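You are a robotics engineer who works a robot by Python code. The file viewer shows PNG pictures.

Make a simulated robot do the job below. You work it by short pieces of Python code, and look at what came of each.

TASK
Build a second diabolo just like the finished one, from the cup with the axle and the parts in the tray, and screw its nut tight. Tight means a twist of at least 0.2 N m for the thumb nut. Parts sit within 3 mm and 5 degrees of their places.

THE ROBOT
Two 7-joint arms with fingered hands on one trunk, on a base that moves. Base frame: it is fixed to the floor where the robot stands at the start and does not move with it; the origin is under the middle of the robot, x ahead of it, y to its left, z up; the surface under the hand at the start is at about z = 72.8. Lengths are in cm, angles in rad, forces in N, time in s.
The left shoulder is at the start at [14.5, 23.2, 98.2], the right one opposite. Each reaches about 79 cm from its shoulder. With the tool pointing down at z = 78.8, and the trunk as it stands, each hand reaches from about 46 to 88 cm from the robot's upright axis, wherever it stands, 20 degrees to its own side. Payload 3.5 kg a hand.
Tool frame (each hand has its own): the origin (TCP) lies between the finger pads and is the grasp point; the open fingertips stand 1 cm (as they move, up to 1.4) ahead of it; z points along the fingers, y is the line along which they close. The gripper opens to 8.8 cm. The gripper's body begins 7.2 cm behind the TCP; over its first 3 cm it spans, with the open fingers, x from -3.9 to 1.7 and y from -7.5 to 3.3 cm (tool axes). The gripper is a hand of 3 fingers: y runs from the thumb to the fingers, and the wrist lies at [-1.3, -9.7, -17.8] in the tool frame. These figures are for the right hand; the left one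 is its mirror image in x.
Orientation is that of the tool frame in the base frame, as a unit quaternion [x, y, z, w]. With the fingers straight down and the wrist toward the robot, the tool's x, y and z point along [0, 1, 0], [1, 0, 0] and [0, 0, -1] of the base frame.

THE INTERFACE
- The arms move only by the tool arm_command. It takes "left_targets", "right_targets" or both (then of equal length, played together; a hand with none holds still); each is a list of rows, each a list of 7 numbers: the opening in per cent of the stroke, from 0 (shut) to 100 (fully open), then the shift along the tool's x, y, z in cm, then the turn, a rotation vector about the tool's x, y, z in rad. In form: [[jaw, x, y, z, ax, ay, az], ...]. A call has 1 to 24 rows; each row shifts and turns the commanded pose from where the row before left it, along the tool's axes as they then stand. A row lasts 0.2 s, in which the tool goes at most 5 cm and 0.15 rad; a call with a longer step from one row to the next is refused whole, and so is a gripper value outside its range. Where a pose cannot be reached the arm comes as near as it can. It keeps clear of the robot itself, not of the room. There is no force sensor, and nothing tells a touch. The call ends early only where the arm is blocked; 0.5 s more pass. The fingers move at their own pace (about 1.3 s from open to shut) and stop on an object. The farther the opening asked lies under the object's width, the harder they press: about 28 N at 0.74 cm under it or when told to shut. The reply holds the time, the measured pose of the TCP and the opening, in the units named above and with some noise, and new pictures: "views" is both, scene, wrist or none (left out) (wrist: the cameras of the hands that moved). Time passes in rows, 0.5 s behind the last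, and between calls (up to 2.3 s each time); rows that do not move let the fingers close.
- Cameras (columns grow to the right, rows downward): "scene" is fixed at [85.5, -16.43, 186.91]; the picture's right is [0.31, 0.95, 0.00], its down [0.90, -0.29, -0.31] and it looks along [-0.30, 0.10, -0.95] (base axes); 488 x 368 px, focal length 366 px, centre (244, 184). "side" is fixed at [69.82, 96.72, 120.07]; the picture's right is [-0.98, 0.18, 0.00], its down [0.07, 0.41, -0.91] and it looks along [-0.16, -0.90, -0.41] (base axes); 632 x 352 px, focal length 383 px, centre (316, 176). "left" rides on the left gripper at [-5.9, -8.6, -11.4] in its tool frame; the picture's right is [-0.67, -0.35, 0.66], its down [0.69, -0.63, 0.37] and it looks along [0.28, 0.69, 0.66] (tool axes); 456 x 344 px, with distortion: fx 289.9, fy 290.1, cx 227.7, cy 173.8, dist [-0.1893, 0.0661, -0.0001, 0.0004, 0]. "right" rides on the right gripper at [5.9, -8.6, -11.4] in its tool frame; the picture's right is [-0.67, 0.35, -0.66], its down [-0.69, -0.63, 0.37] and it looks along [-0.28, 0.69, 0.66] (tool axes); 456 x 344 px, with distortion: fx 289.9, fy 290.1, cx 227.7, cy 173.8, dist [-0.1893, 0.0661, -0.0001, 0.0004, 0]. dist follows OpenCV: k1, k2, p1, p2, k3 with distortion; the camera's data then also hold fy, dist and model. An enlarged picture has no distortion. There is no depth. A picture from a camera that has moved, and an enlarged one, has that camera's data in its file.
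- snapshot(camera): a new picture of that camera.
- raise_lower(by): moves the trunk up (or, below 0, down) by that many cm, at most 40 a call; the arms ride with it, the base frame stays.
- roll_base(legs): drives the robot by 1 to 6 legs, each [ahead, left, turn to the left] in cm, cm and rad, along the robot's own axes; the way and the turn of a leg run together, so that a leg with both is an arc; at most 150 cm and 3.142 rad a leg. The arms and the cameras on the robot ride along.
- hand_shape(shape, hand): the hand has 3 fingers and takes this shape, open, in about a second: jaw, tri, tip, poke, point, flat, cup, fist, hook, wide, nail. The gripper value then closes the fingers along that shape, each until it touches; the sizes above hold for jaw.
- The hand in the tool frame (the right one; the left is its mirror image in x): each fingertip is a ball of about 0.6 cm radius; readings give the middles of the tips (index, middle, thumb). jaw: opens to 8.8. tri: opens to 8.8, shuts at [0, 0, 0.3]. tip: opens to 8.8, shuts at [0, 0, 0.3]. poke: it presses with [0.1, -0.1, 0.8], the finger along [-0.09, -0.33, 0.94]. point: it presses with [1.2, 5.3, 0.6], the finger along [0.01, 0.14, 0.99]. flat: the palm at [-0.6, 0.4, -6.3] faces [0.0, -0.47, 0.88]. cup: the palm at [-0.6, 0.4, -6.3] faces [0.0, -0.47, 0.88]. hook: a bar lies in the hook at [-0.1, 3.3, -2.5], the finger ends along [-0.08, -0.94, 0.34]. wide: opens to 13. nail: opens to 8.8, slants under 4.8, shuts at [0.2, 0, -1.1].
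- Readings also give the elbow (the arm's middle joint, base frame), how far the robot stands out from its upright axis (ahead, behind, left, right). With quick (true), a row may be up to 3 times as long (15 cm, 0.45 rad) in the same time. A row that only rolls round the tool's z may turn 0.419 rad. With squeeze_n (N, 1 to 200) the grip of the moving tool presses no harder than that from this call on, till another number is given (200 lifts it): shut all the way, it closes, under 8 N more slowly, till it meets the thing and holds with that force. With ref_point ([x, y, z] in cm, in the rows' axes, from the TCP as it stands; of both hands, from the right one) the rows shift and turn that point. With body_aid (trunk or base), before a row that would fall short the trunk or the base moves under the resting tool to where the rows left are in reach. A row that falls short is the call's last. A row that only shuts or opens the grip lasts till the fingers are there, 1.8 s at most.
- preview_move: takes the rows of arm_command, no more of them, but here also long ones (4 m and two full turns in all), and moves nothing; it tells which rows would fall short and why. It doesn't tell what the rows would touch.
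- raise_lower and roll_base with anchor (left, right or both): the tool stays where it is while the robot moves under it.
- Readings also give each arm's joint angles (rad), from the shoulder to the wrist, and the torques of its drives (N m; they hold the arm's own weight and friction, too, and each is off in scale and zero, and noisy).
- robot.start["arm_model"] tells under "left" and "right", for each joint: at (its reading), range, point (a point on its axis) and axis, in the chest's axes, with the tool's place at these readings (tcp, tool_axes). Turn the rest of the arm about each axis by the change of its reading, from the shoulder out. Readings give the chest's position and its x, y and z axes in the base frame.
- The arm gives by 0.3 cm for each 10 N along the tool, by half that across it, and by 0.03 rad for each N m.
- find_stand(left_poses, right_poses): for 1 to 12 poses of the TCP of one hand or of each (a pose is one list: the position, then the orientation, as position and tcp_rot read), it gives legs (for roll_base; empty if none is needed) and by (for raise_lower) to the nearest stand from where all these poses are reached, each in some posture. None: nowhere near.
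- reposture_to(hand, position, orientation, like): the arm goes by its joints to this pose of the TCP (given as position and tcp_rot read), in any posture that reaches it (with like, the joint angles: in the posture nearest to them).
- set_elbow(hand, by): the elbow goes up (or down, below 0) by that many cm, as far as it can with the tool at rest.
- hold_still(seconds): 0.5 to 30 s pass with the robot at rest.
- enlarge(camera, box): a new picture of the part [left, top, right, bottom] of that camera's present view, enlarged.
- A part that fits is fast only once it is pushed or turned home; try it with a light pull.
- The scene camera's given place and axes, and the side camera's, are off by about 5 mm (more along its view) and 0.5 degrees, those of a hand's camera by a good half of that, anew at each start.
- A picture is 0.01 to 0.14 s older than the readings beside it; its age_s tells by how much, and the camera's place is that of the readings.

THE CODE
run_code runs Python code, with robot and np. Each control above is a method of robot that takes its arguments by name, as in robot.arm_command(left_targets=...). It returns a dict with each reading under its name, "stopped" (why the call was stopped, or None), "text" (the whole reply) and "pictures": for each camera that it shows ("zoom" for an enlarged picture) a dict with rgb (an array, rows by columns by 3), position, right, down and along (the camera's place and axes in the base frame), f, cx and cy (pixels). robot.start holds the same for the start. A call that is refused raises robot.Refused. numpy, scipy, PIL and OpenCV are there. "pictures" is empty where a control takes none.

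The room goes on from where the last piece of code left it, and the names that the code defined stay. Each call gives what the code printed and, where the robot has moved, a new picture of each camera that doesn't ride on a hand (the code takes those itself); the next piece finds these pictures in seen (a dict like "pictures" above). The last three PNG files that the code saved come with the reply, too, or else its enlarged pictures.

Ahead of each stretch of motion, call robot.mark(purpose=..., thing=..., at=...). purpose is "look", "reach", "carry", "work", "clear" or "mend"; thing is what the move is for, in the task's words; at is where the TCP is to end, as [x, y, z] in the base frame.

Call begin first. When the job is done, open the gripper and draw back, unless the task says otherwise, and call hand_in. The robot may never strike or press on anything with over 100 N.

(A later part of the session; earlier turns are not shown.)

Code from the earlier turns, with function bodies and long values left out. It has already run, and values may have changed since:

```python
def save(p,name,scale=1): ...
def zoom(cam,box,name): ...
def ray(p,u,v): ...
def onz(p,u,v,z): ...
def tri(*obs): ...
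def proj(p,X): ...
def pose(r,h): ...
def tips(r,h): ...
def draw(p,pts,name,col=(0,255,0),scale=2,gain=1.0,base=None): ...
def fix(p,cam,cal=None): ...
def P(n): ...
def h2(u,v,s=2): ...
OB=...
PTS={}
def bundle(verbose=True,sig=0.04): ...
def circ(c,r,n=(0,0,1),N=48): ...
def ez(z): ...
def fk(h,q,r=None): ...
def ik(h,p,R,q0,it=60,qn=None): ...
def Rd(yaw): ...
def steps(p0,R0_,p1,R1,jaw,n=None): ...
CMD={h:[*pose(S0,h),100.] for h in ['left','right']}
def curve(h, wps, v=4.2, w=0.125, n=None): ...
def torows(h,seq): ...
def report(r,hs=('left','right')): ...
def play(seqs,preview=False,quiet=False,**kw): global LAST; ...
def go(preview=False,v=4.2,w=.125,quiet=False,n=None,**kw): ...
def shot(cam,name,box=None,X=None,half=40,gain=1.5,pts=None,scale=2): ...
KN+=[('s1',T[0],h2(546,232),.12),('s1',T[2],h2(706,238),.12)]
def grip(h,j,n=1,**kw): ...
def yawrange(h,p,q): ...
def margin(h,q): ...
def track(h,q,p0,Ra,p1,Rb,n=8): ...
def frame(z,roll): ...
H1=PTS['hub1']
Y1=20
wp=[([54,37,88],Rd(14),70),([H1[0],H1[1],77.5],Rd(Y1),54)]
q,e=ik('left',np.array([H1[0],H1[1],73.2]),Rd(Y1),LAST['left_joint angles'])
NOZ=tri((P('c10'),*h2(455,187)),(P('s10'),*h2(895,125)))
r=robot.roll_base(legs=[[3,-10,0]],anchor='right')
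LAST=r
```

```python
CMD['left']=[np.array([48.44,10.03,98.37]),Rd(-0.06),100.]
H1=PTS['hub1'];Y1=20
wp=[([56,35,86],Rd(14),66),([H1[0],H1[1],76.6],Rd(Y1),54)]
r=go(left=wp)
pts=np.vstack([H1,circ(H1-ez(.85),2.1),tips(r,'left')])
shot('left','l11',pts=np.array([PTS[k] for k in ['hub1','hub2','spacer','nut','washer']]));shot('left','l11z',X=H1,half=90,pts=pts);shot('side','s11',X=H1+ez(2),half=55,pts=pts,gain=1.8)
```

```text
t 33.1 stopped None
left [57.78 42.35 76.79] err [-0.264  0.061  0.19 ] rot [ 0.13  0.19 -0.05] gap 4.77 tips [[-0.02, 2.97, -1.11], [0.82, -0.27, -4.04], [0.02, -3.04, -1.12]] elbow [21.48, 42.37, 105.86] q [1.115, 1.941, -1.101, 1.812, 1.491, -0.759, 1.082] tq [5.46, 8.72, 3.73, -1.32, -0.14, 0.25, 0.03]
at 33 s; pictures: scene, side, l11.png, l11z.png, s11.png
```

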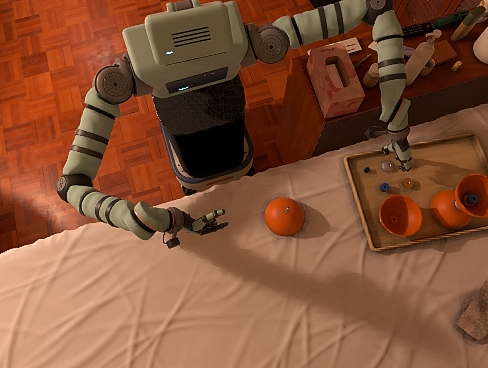

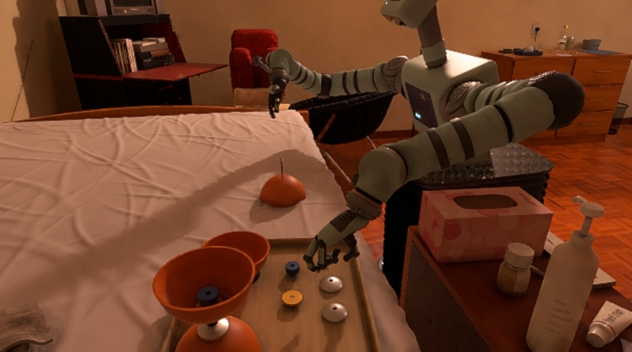

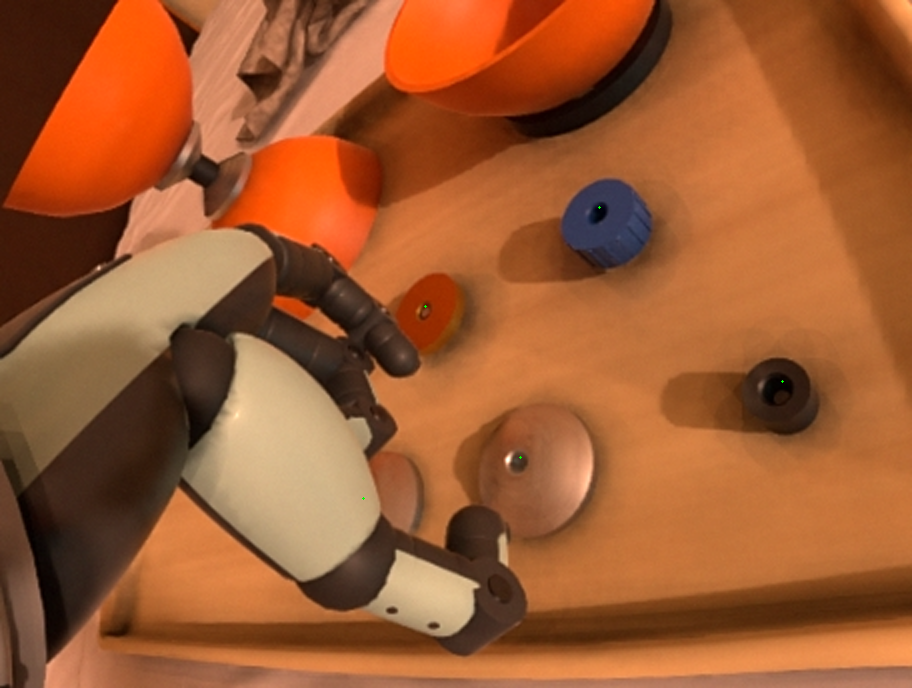

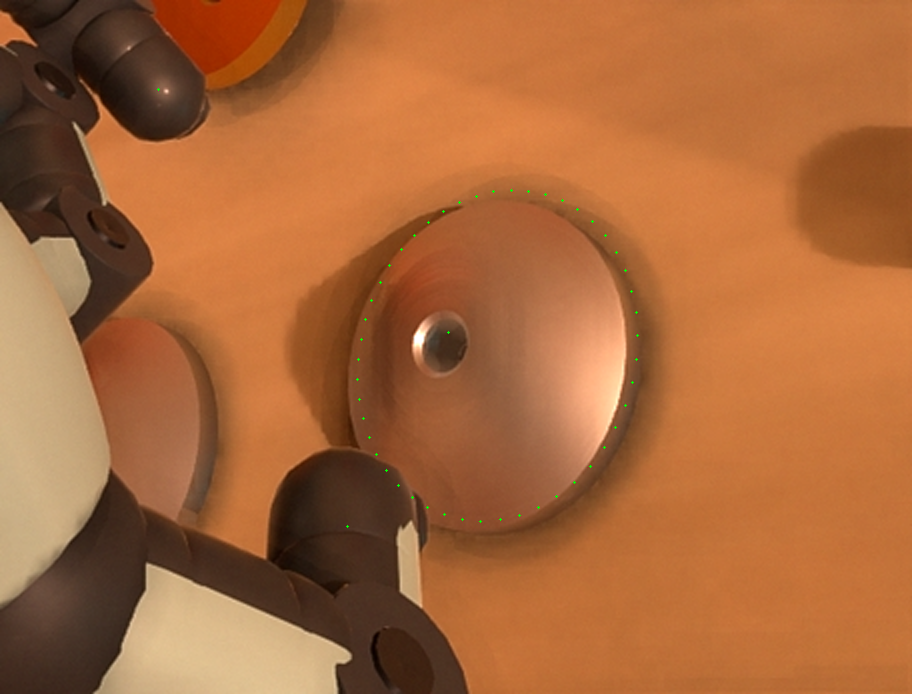

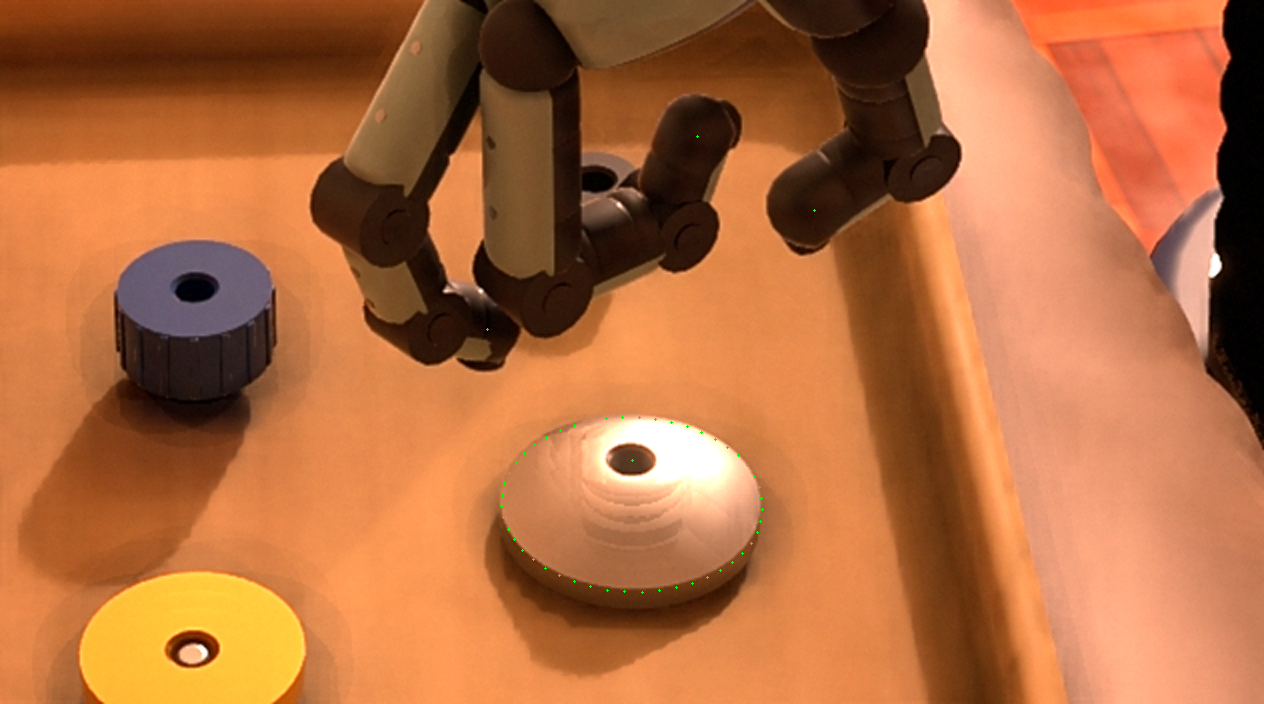

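```python
shot('left','l11a',box=[270,80,420,225],gain=2);shot('left','l11b',box=[180,125,260,200],gain=1.6);shot('right','r11',X=pose(LAST,'left')[0]-ez(1),half=38,pts=np.vstack([tips(LAST,'left'),H1]))
```

```text
at 33 s; pictures: l11a.png, l11b.png, r11.png
```

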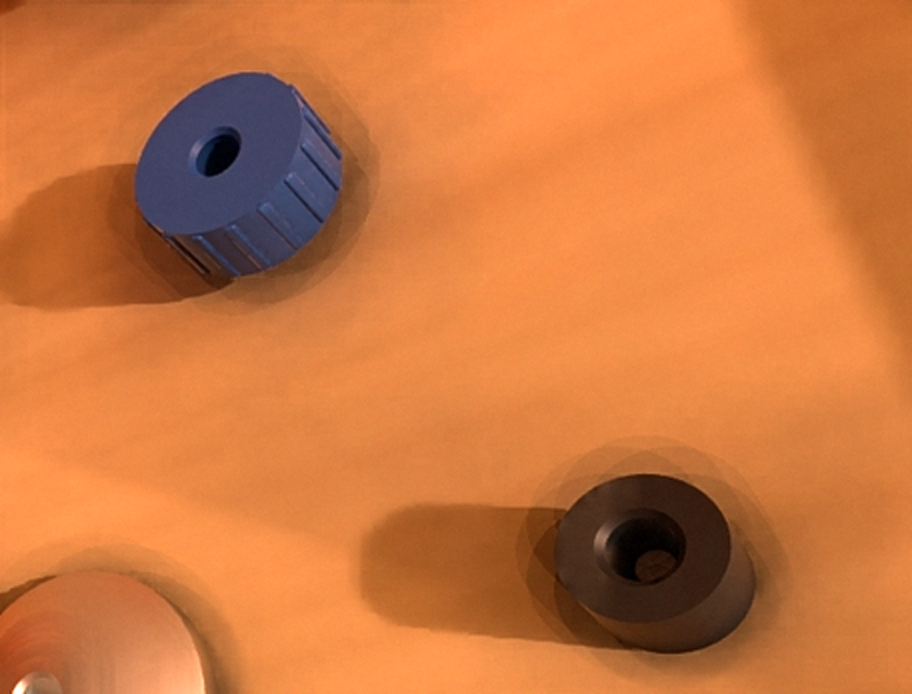

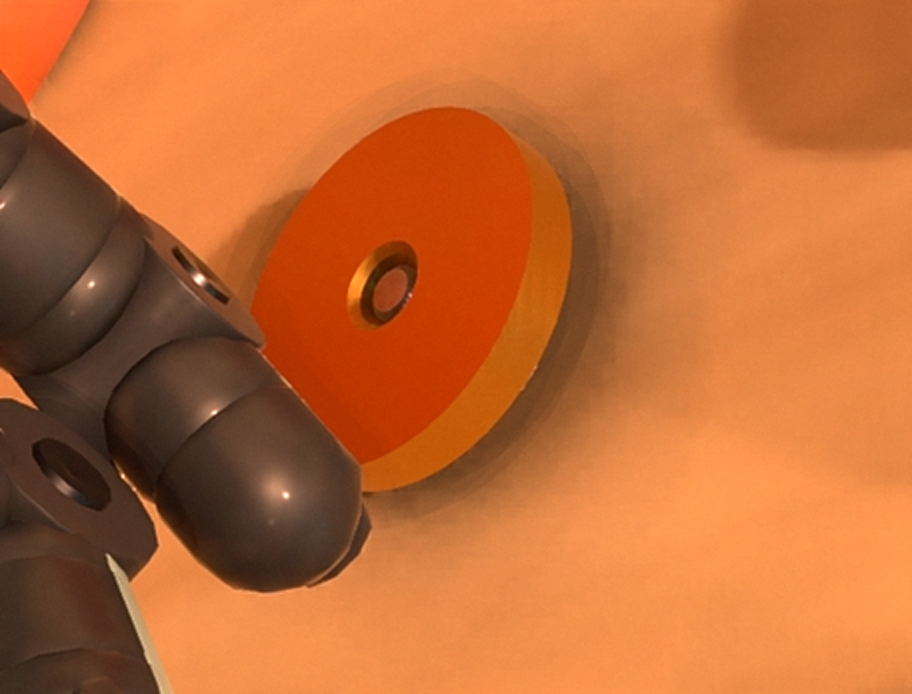

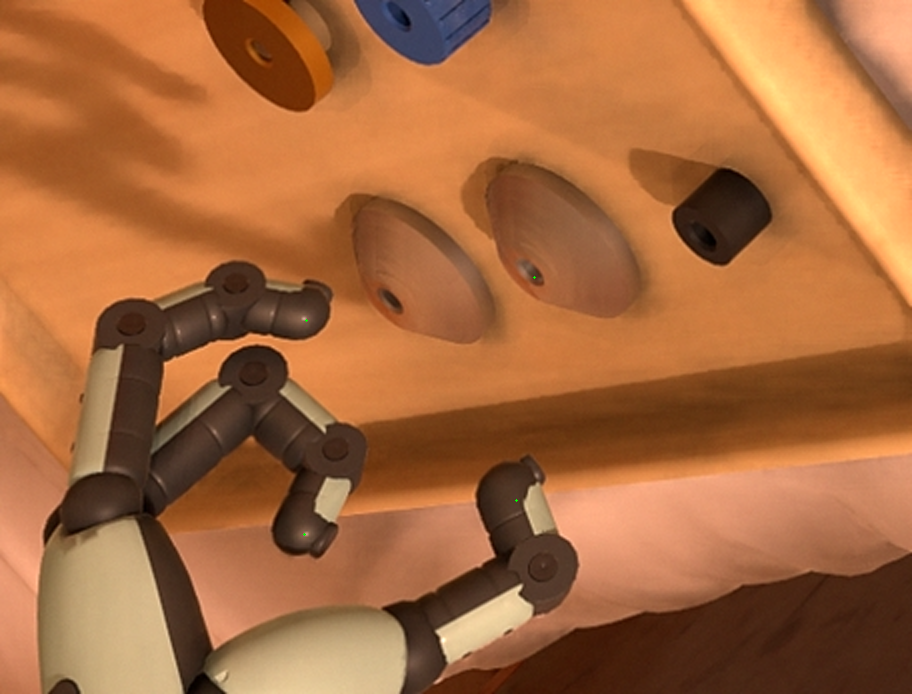

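```python
OB['hub1'].append(('l11z',*h2(440,344)));OB['nut'].append(('l11a',*h2(214,152)));OB['spacer'].append(('l11a',*h2(639,545)));OB['washer'].append(('l11b',*h2(383,285)))
T=tips(LAST,'left');KN+=[('s11',T[2],h2(808,208),.1),('s11',T[0],h2(482,328),.1),('l11b',T[0],h2(262,490),.08),('r11',T[0],h2(303,312),.2)]
bundle(True)
H1=PTS['hub1']
def off(h): return pose(LAST,h)[0]-CMD[h][0]
g=np.array([H1[0],H1[1],H1[2]-1.2-.3])-Rd(Y1)@np.array([-.15,-.03,0])
print(g)
```

```text
K j [-0.025  0.07 ]
K j [0.038 0.226]
K j [-0.013  0.025]
K j [-0.114 -0.068]
K k [ 0.004 -0.099]
K k [0.01  0.037]
K k [ 0.069 -0.038]
K l [0.093 0.009]
K l [0.194 0.053]
K n [-0.006  0.152]
K n [-0.062 -0.019]
K m [-0.09  -0.019]
K o [-0.036 -0.026]
K o [-0.025 -0.054]
K o [ 0.068 -0.032]
K s1 [ 0.177 -0.021]
K s1 [0.171 0.01 ]
K s11 [-0.005 -0.001]
K s11 [-0.014 -0.023]
K l11b [0.033 0.051]
K r11 [0.004 0.096]
spacer [57.055 34.858 74.131] [('g', [0.0, 0.0]), ('e', [0.0, -0.0]), ('m', [-0.02, 0.07]), ('r9t', [0.01, -0.05]), ('l11a', [0.01, -0.01])]
hub1 [57.949 42.353 74.134] [('g', [0.01, -0.0]), ('e', [0.01, -0.0]), ('r9t', [0.02, -0.07]), ('l11z', [0.01, -0.01])]
hub2 [58.796 49.324 74.182] [('g', [0.0, -0.0]), ('e', [0.01, -0.0]), ('m', [0.04, -0.03]), ('r9t', [-0.05, -0.05])]
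nut [64.408 37.509 74.738] [('g', [0.0, 0.0]), ('e', [0.01, 0.0]), ('m', [0.01, 0.0]), ('r9t', [-0.01, -0.02]), ('l11a', [-0.0, -0.01])]
washer [65.39  45.453 74.155] [('g', [-0.0, -0.01]), ('e', [0.0, 0.01]), ('r9t', [0.0, 0.02]), ('l11b', [-0.0, -0.03])]
axtop0 [ 61.741 -42.566  83.313] [('h', [0.0, 0.01]), ('c', [-0.01, -0.01]), ('r1z', [-0.01, 0.03])]
axbase0 [ 61.755 -42.553  78.077] [('h', [-0.0, -0.02]), ('c', [-0.02, 0.0]), ('r1z', [-0.0, 0.02])]
mnut [77.422 55.08  85.221] [('f', [-0.01, -0.01]), ('d', [-0.01, 0.0])]
axtop [63.207  3.925 83.373] [('r8', [-0.01, -0.02]), ('s8', [-0.01, -0.01]), ('r9z', [0.08, 0.09]), ('c9b', [-0.0, 0.02])]
axbase [63.214  3.939 78.114] [('r8', [-0.02, -0.04]), ('s8', [-0.01, -0.0]), ('r9z', [0.04, 0.07]), ('c9b', [-0.02, 0.01])]
{'scene': (array([-0.02,  0.01,  0.64]), array([ 0.38, -0.16,  0.07])), 'side': (array([-0.08, -0.14, -0.2 ]), array([-0.07, -0.41,  0.04])), 'left': (array([ 0.24,  0.05, -0.11]), array([-0.13,  0.2 , -0.12])), 'right': (array([0.01, 0.1 , 0.22]), array([-0.14,  0.22, -0.11]))} 13.801786335252212
[57.926 42.504 72.634]
at 33 s; pictures: none, as the robot has not moved
```

```python
c=g-off('left')
r=go(left=[(c+ez(2),None,54),(c,None,54)],v=1.3)
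pts=np.vstack([H1,circ(H1-ez(.85),2.1),tips(r,'left')])
shot('left','l12',X=H1,half=100,pts=pts);shot('side','s12',X=H1,half=40,pts=pts,gain=1.8);shot('right','r12',X=H1,half=30,gain=1.6)
```

```text
t 34.7 stopped None
left [57.96 42.42 72.65] err [-0.231 -0.023  0.206] rot [ 0.13  0.19 -0.05] gap 4.77 tips [[-0.02, 2.97, -1.11], [0.82, -0.27, -4.04], [0.02, -3.04, -1.12]] elbow [22.43, 42.19, 103.9] q [1.058, 1.871, -1.127, 1.778, 1.349, -0.688, 1.155] tq [5.77, 8.23, 3.88, -1.09, -0.12, 0.28, 0.08]
at 35 s; pictures: scene, side, l12.png, s12.png, r12.png
```

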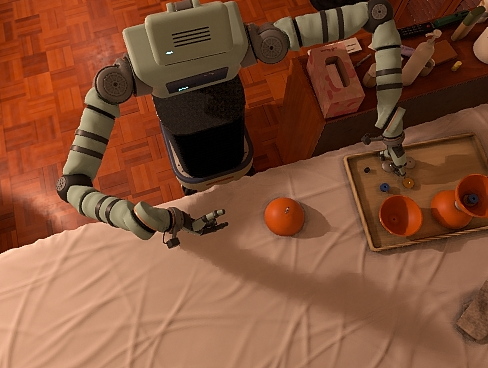

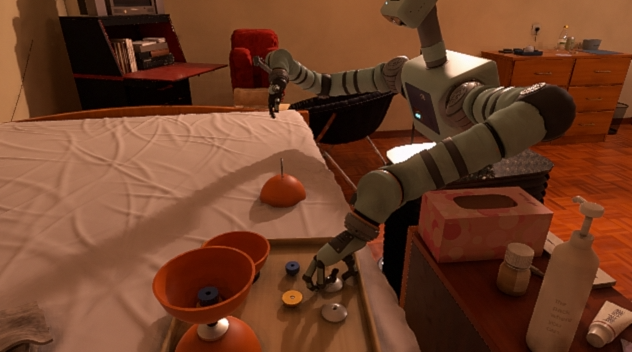

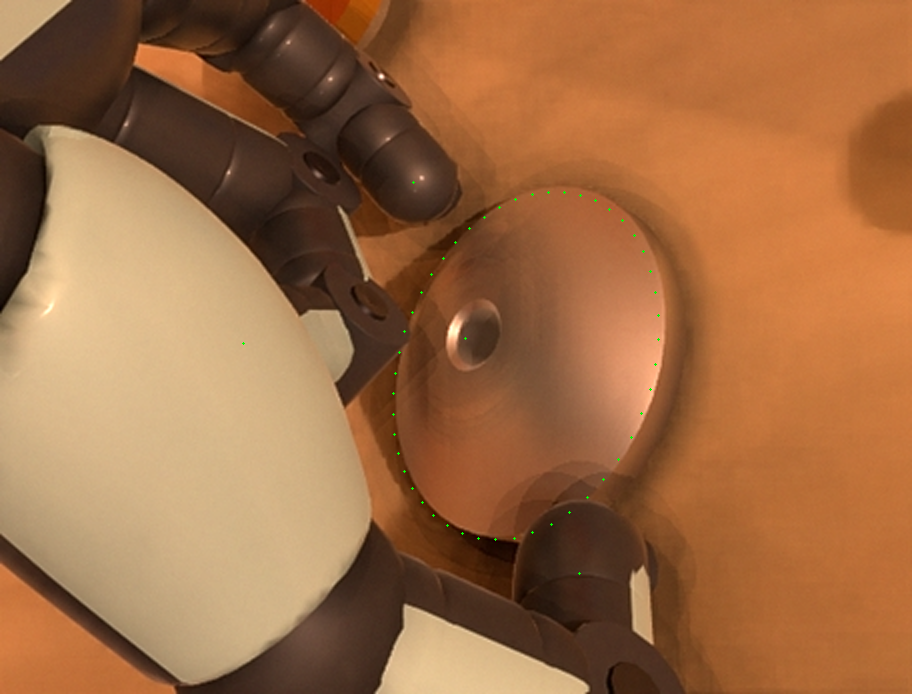

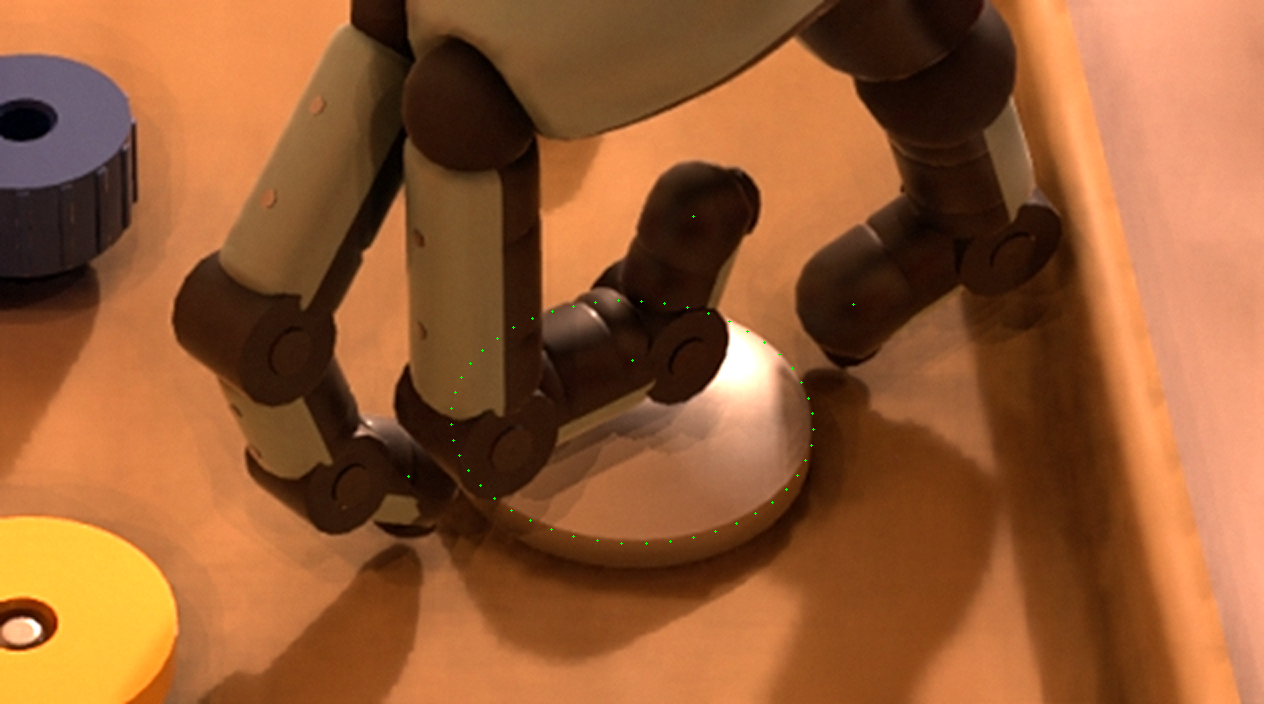

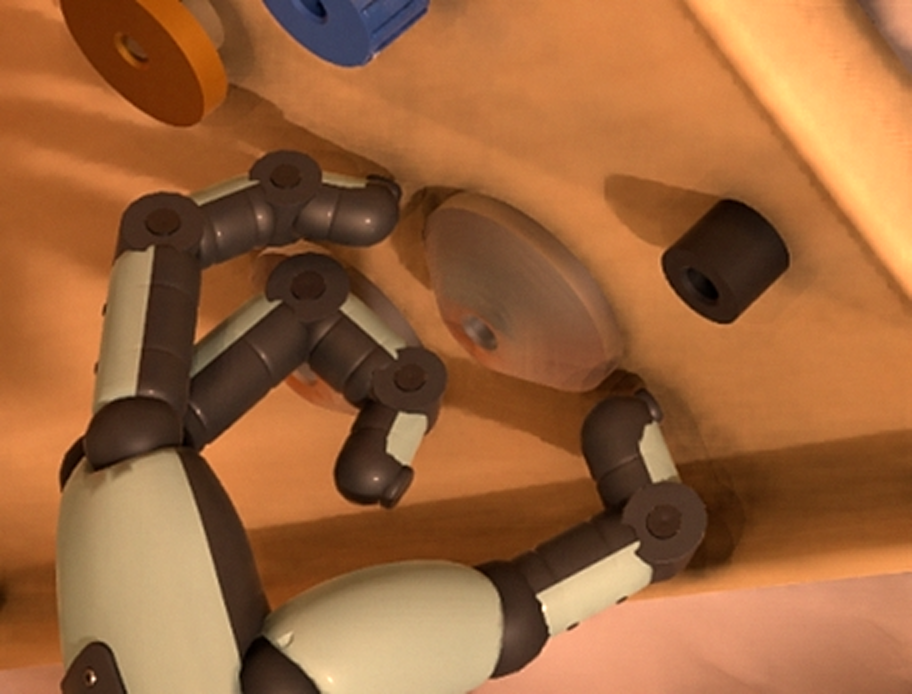

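```python
c=CMD['left'][0]-ez(.2)
r=play({'left':[(c,CMD['left'][1],54)]*2+[(c,CMD['left'][1],0)]},squeeze_n=5)
shot('left','l13',X=H1,half=100);shot('side','s13',X=H1,half=40,gain=1.8);shot('right','r13',X=H1,half=30,gain=1.6)
```

```text
t 36.4 stopped None
left [57.88 42.34 72.62] err [-0.311 -0.103  0.376] rot [ 0.13  0.19 -0.05] gap 3.67 tips [[-0.15, 2.43, -1.1], [0.73, -0.28, -4.36], [0.02, -2.51, -1.2]] elbow [22.78, 42.76, 104.04] q [1.056, 1.868, -1.127, 1.777, 1.344, -0.686, 1.159] tq [4.06, 8.33, 2.97, -0.6, -0.03, 0.3, 0.02]
at 36 s; pictures: scene, side, l13.png, s13.png, r13.png
```

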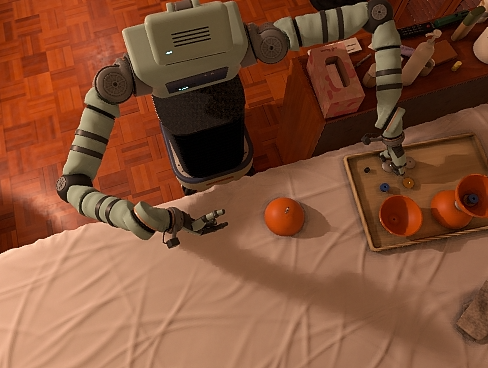

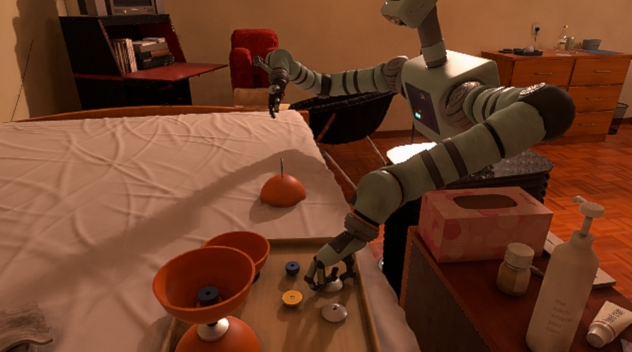

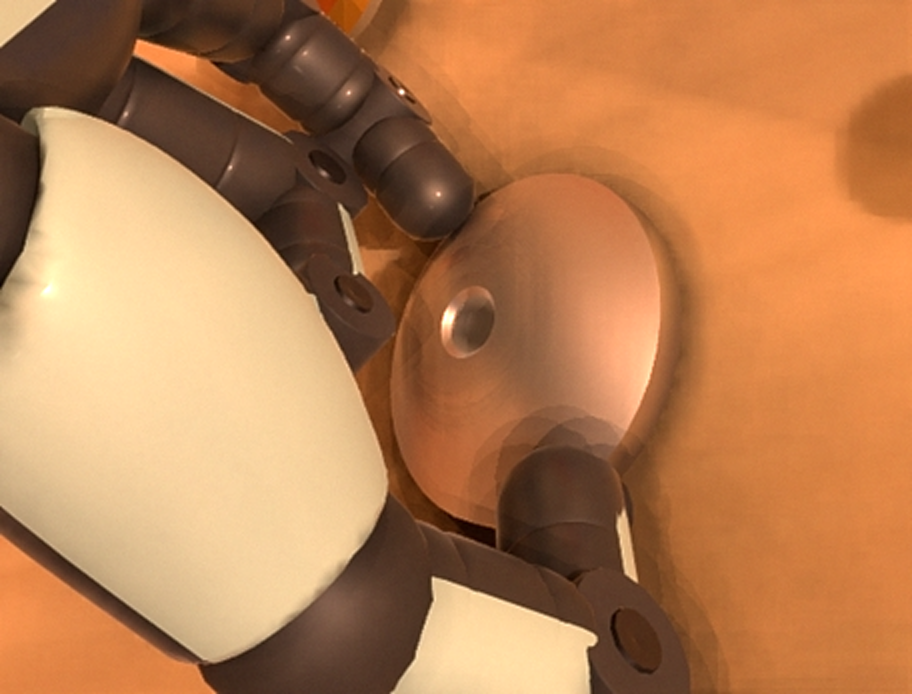

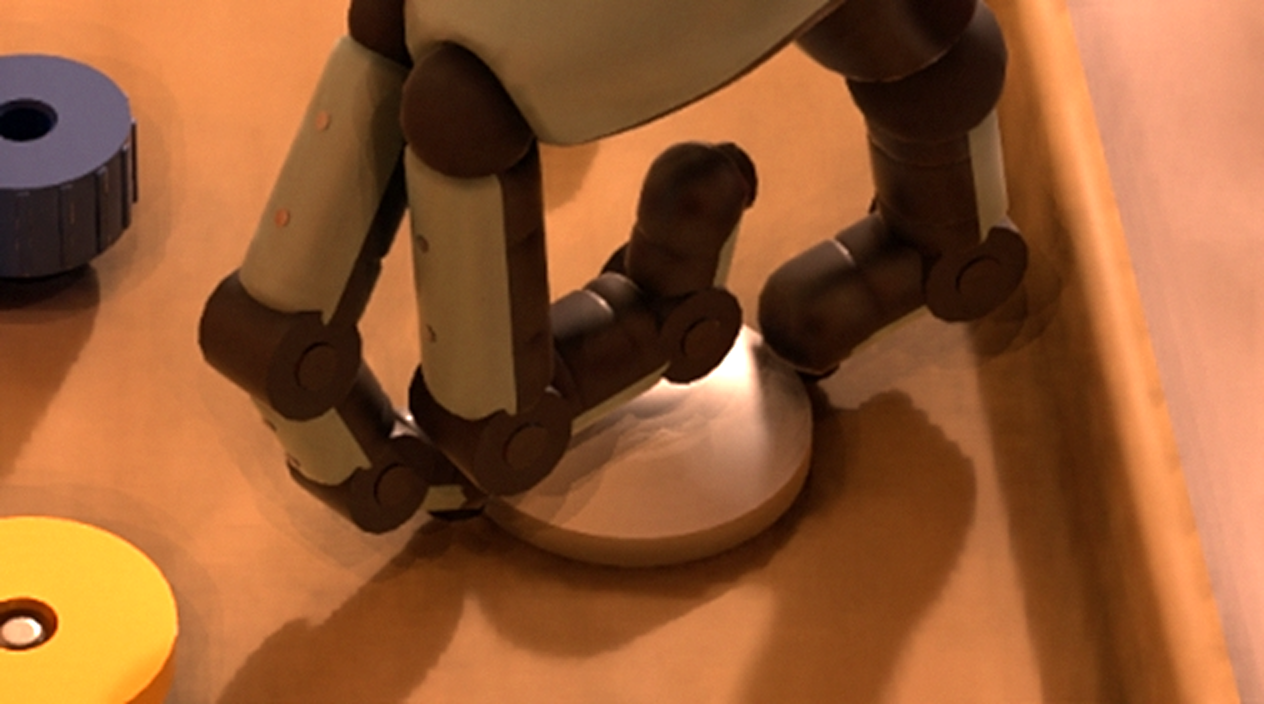

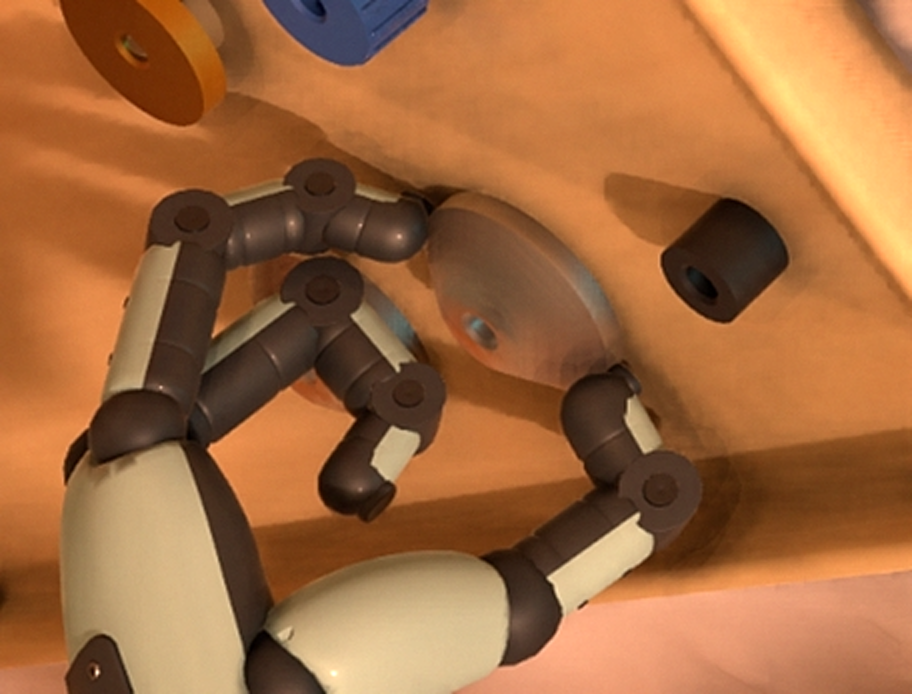

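```python
AX=PTS['axtop']
robot.mark(purpose='carry',thing='hub',at=[AX[0],AX[1],77.8])
c=CMD['left'][0]
r=play({'left':[(c+ez(z),CMD['left'][1],0) for z in (.5,1.2,2,2.8)]})
shot('left','l14',X=H1+ez(2.6),half=100);shot('side','s14',X=H1+ez(2),half=40,gain=1.8);shot('right','r14',X=H1+ez(2),half=30,gain=1.6)
```

```text
t 37.6 stopped None
left [58.1  42.41 75.21] err [-0.091 -0.033  0.166] rot [ 0.13  0.19 -0.05] gap 3.61 tips [[-0.07, 2.39, -0.93], [0.87, -0.3, -4.64], [-0.03, -2.53, -0.99]] elbow [21.99, 42.24, 105.33] q [1.086, 1.911, -1.098, 1.792, 1.447, -0.737, 1.103] tq [5.53, 8.19, 3.76, -1.48, -0.09, 0.32, 0.01]
at 38 s; pictures: scene, side, l14.png, s14.png, r14.png
```

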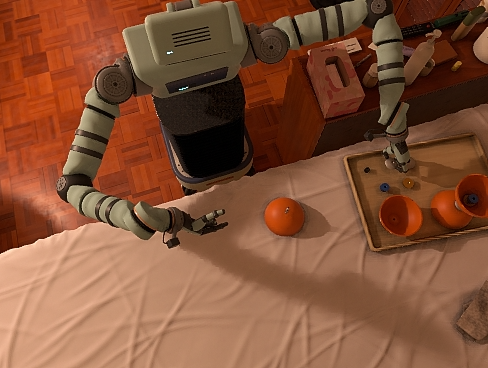

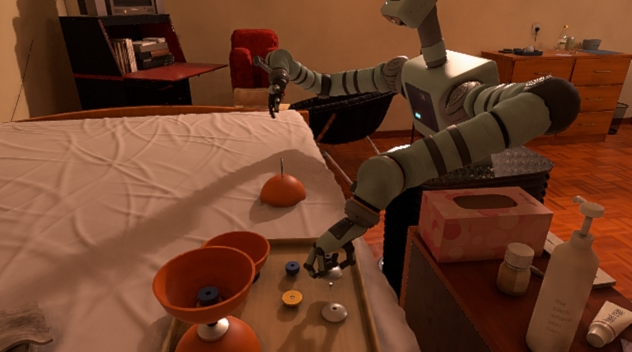

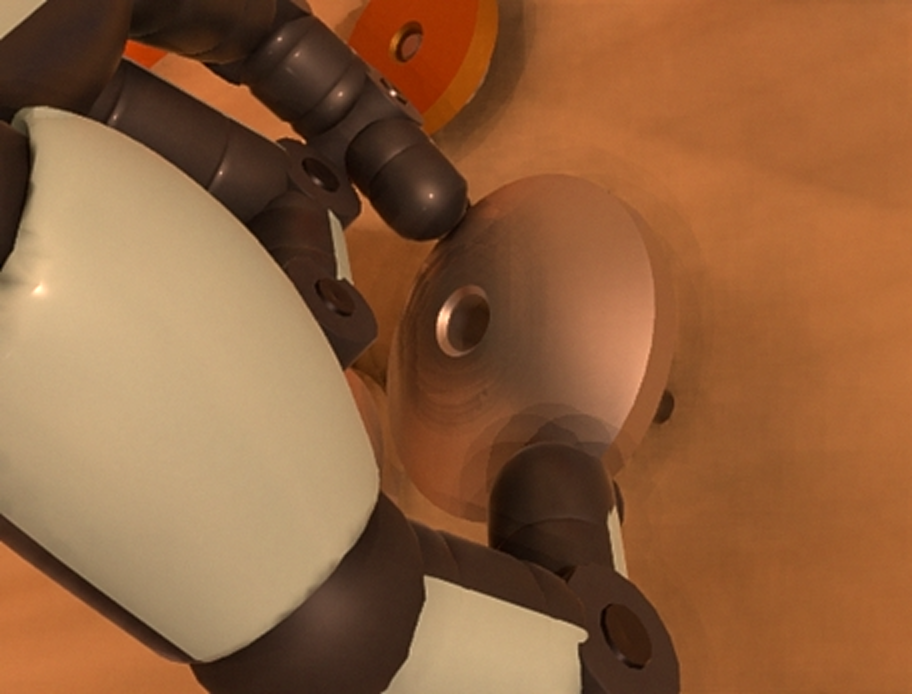

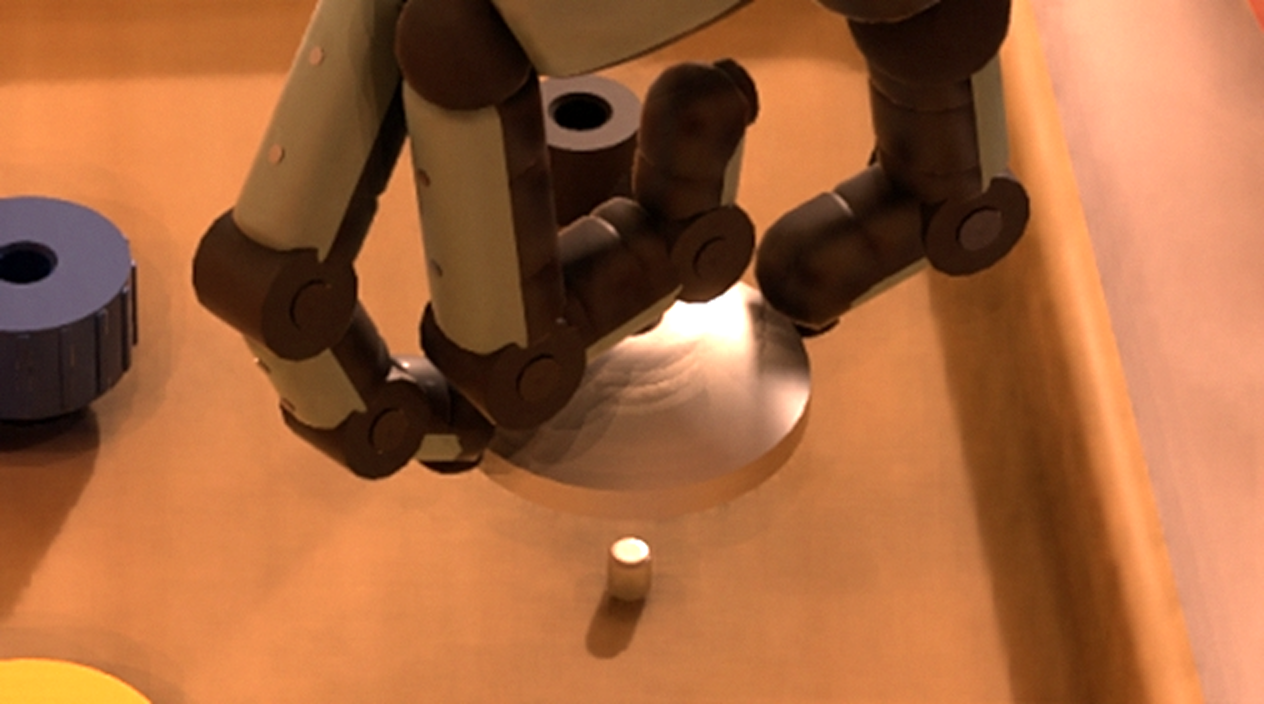

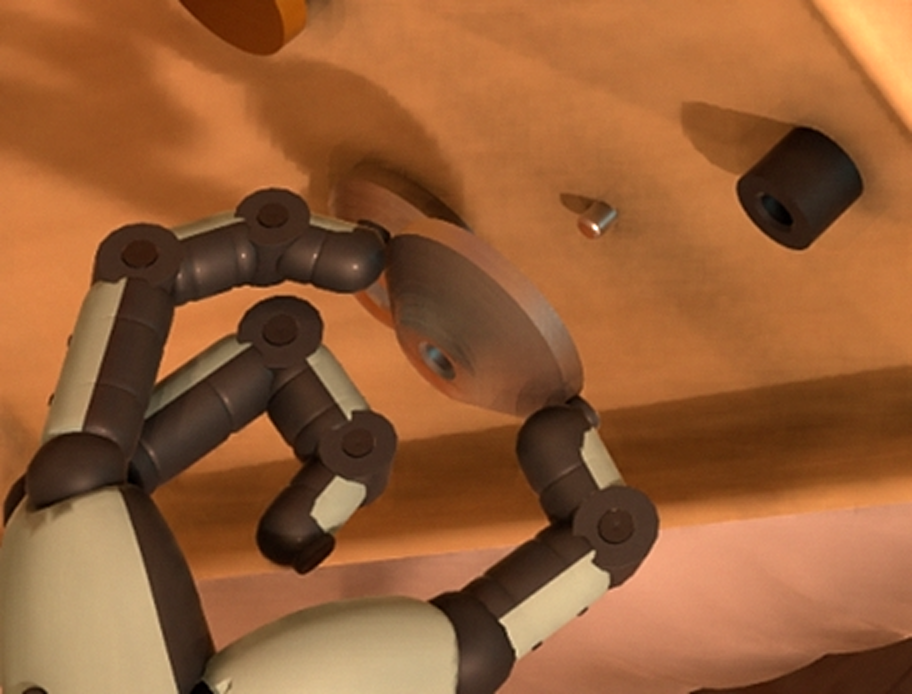

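```python
wp=[([58.5,39,81],Rd(18),0),([61.5,16,86.2],Rd(6),0),([AX[0],AX[1]+.1,84.2],Rd(0),0)]
r=go(left=wp,v=3.6)
def three(tag,X,hl=100,hr=40,hs=35,pts=None,g=(1.5,1.4,1.8)):
    shot('left','l'+tag,X=X,half=hl,pts=pts,gain=g[0]);shot('right','r'+tag,X=X,half=hr,pts=pts,gain=g[1]);shot('side','s'+tag,X=X,half=hs,pts=pts,gain=g[2])
three('15',AX+ez(1),pts=AX)
```

```text
t 41.6 stopped None
left [62.83  3.91 84.44] err [-0.377 -0.115  0.24 ] rot [0.   0.49 0.  ] gap 0.0 tips [[-0.37, 0.21, -1.11], [0.9, -0.26, -4.44], [-0.18, -0.61, -1.22]] elbow [41.28, 31.64, 99.54] q [1.709, 1.127, -1.07, 1.997, 1.593, -1.766, 1.812] tq [10.62, 2.74, 4.07, -0.18, -0.36, 0.08, 0.01]
at 42 s; pictures: scene, side, l15.png, r15.png, s15.png
```

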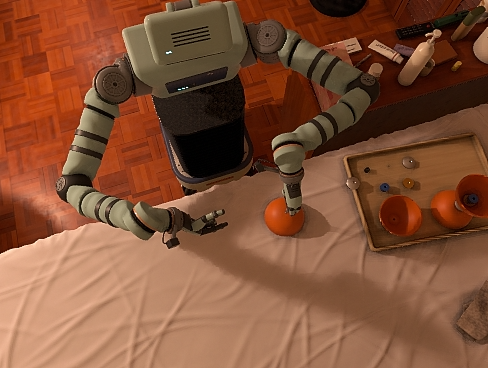

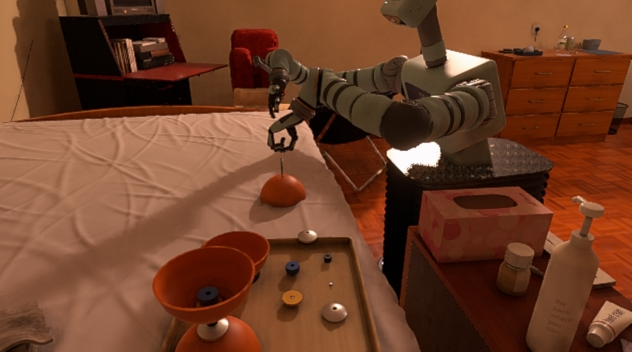

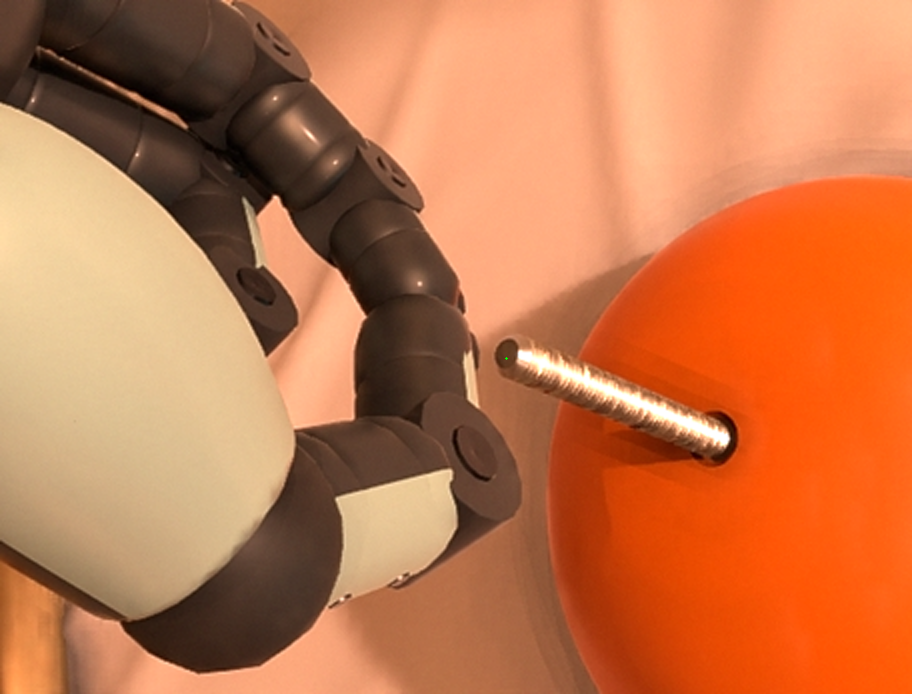

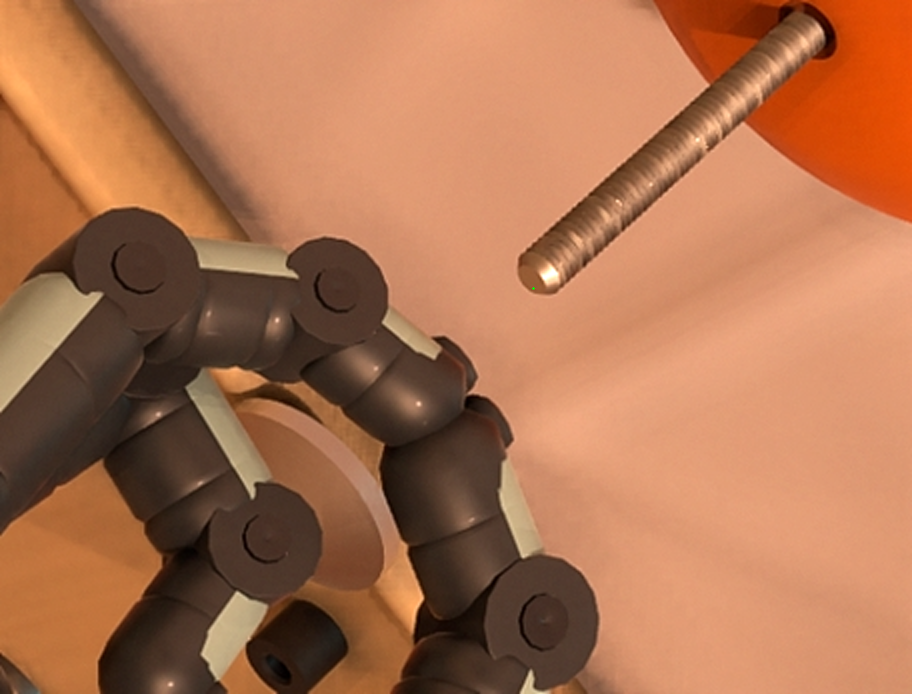

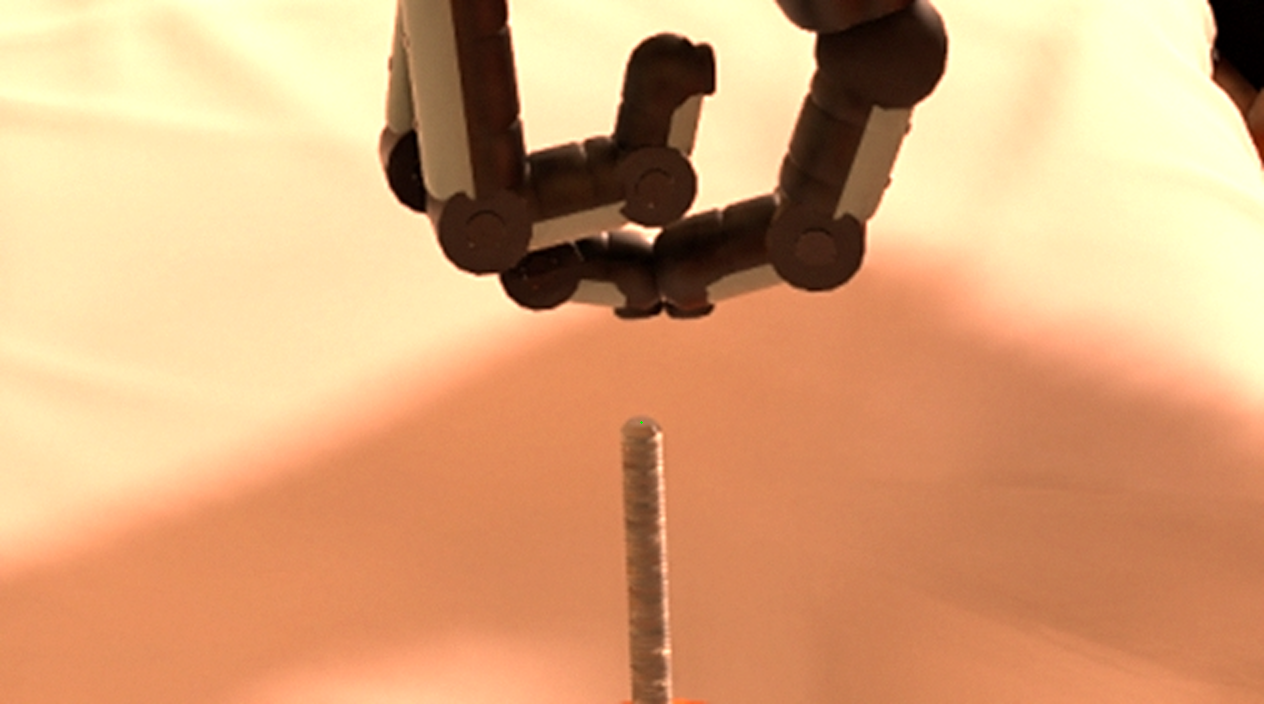

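```python
OB['axtop'].append(('l15',*h2(507,353)));OB['axbase'].append(('l15',*h2(714,438)))
shot('scene','c16',box=[333,168,373,198],gain=1.6);shot('side','s16',box=[280,220,336,254],gain=1.6);shot('left','l16')
```

```text
at 42 s; pictures: c16.png, s16.png, l16.png
```

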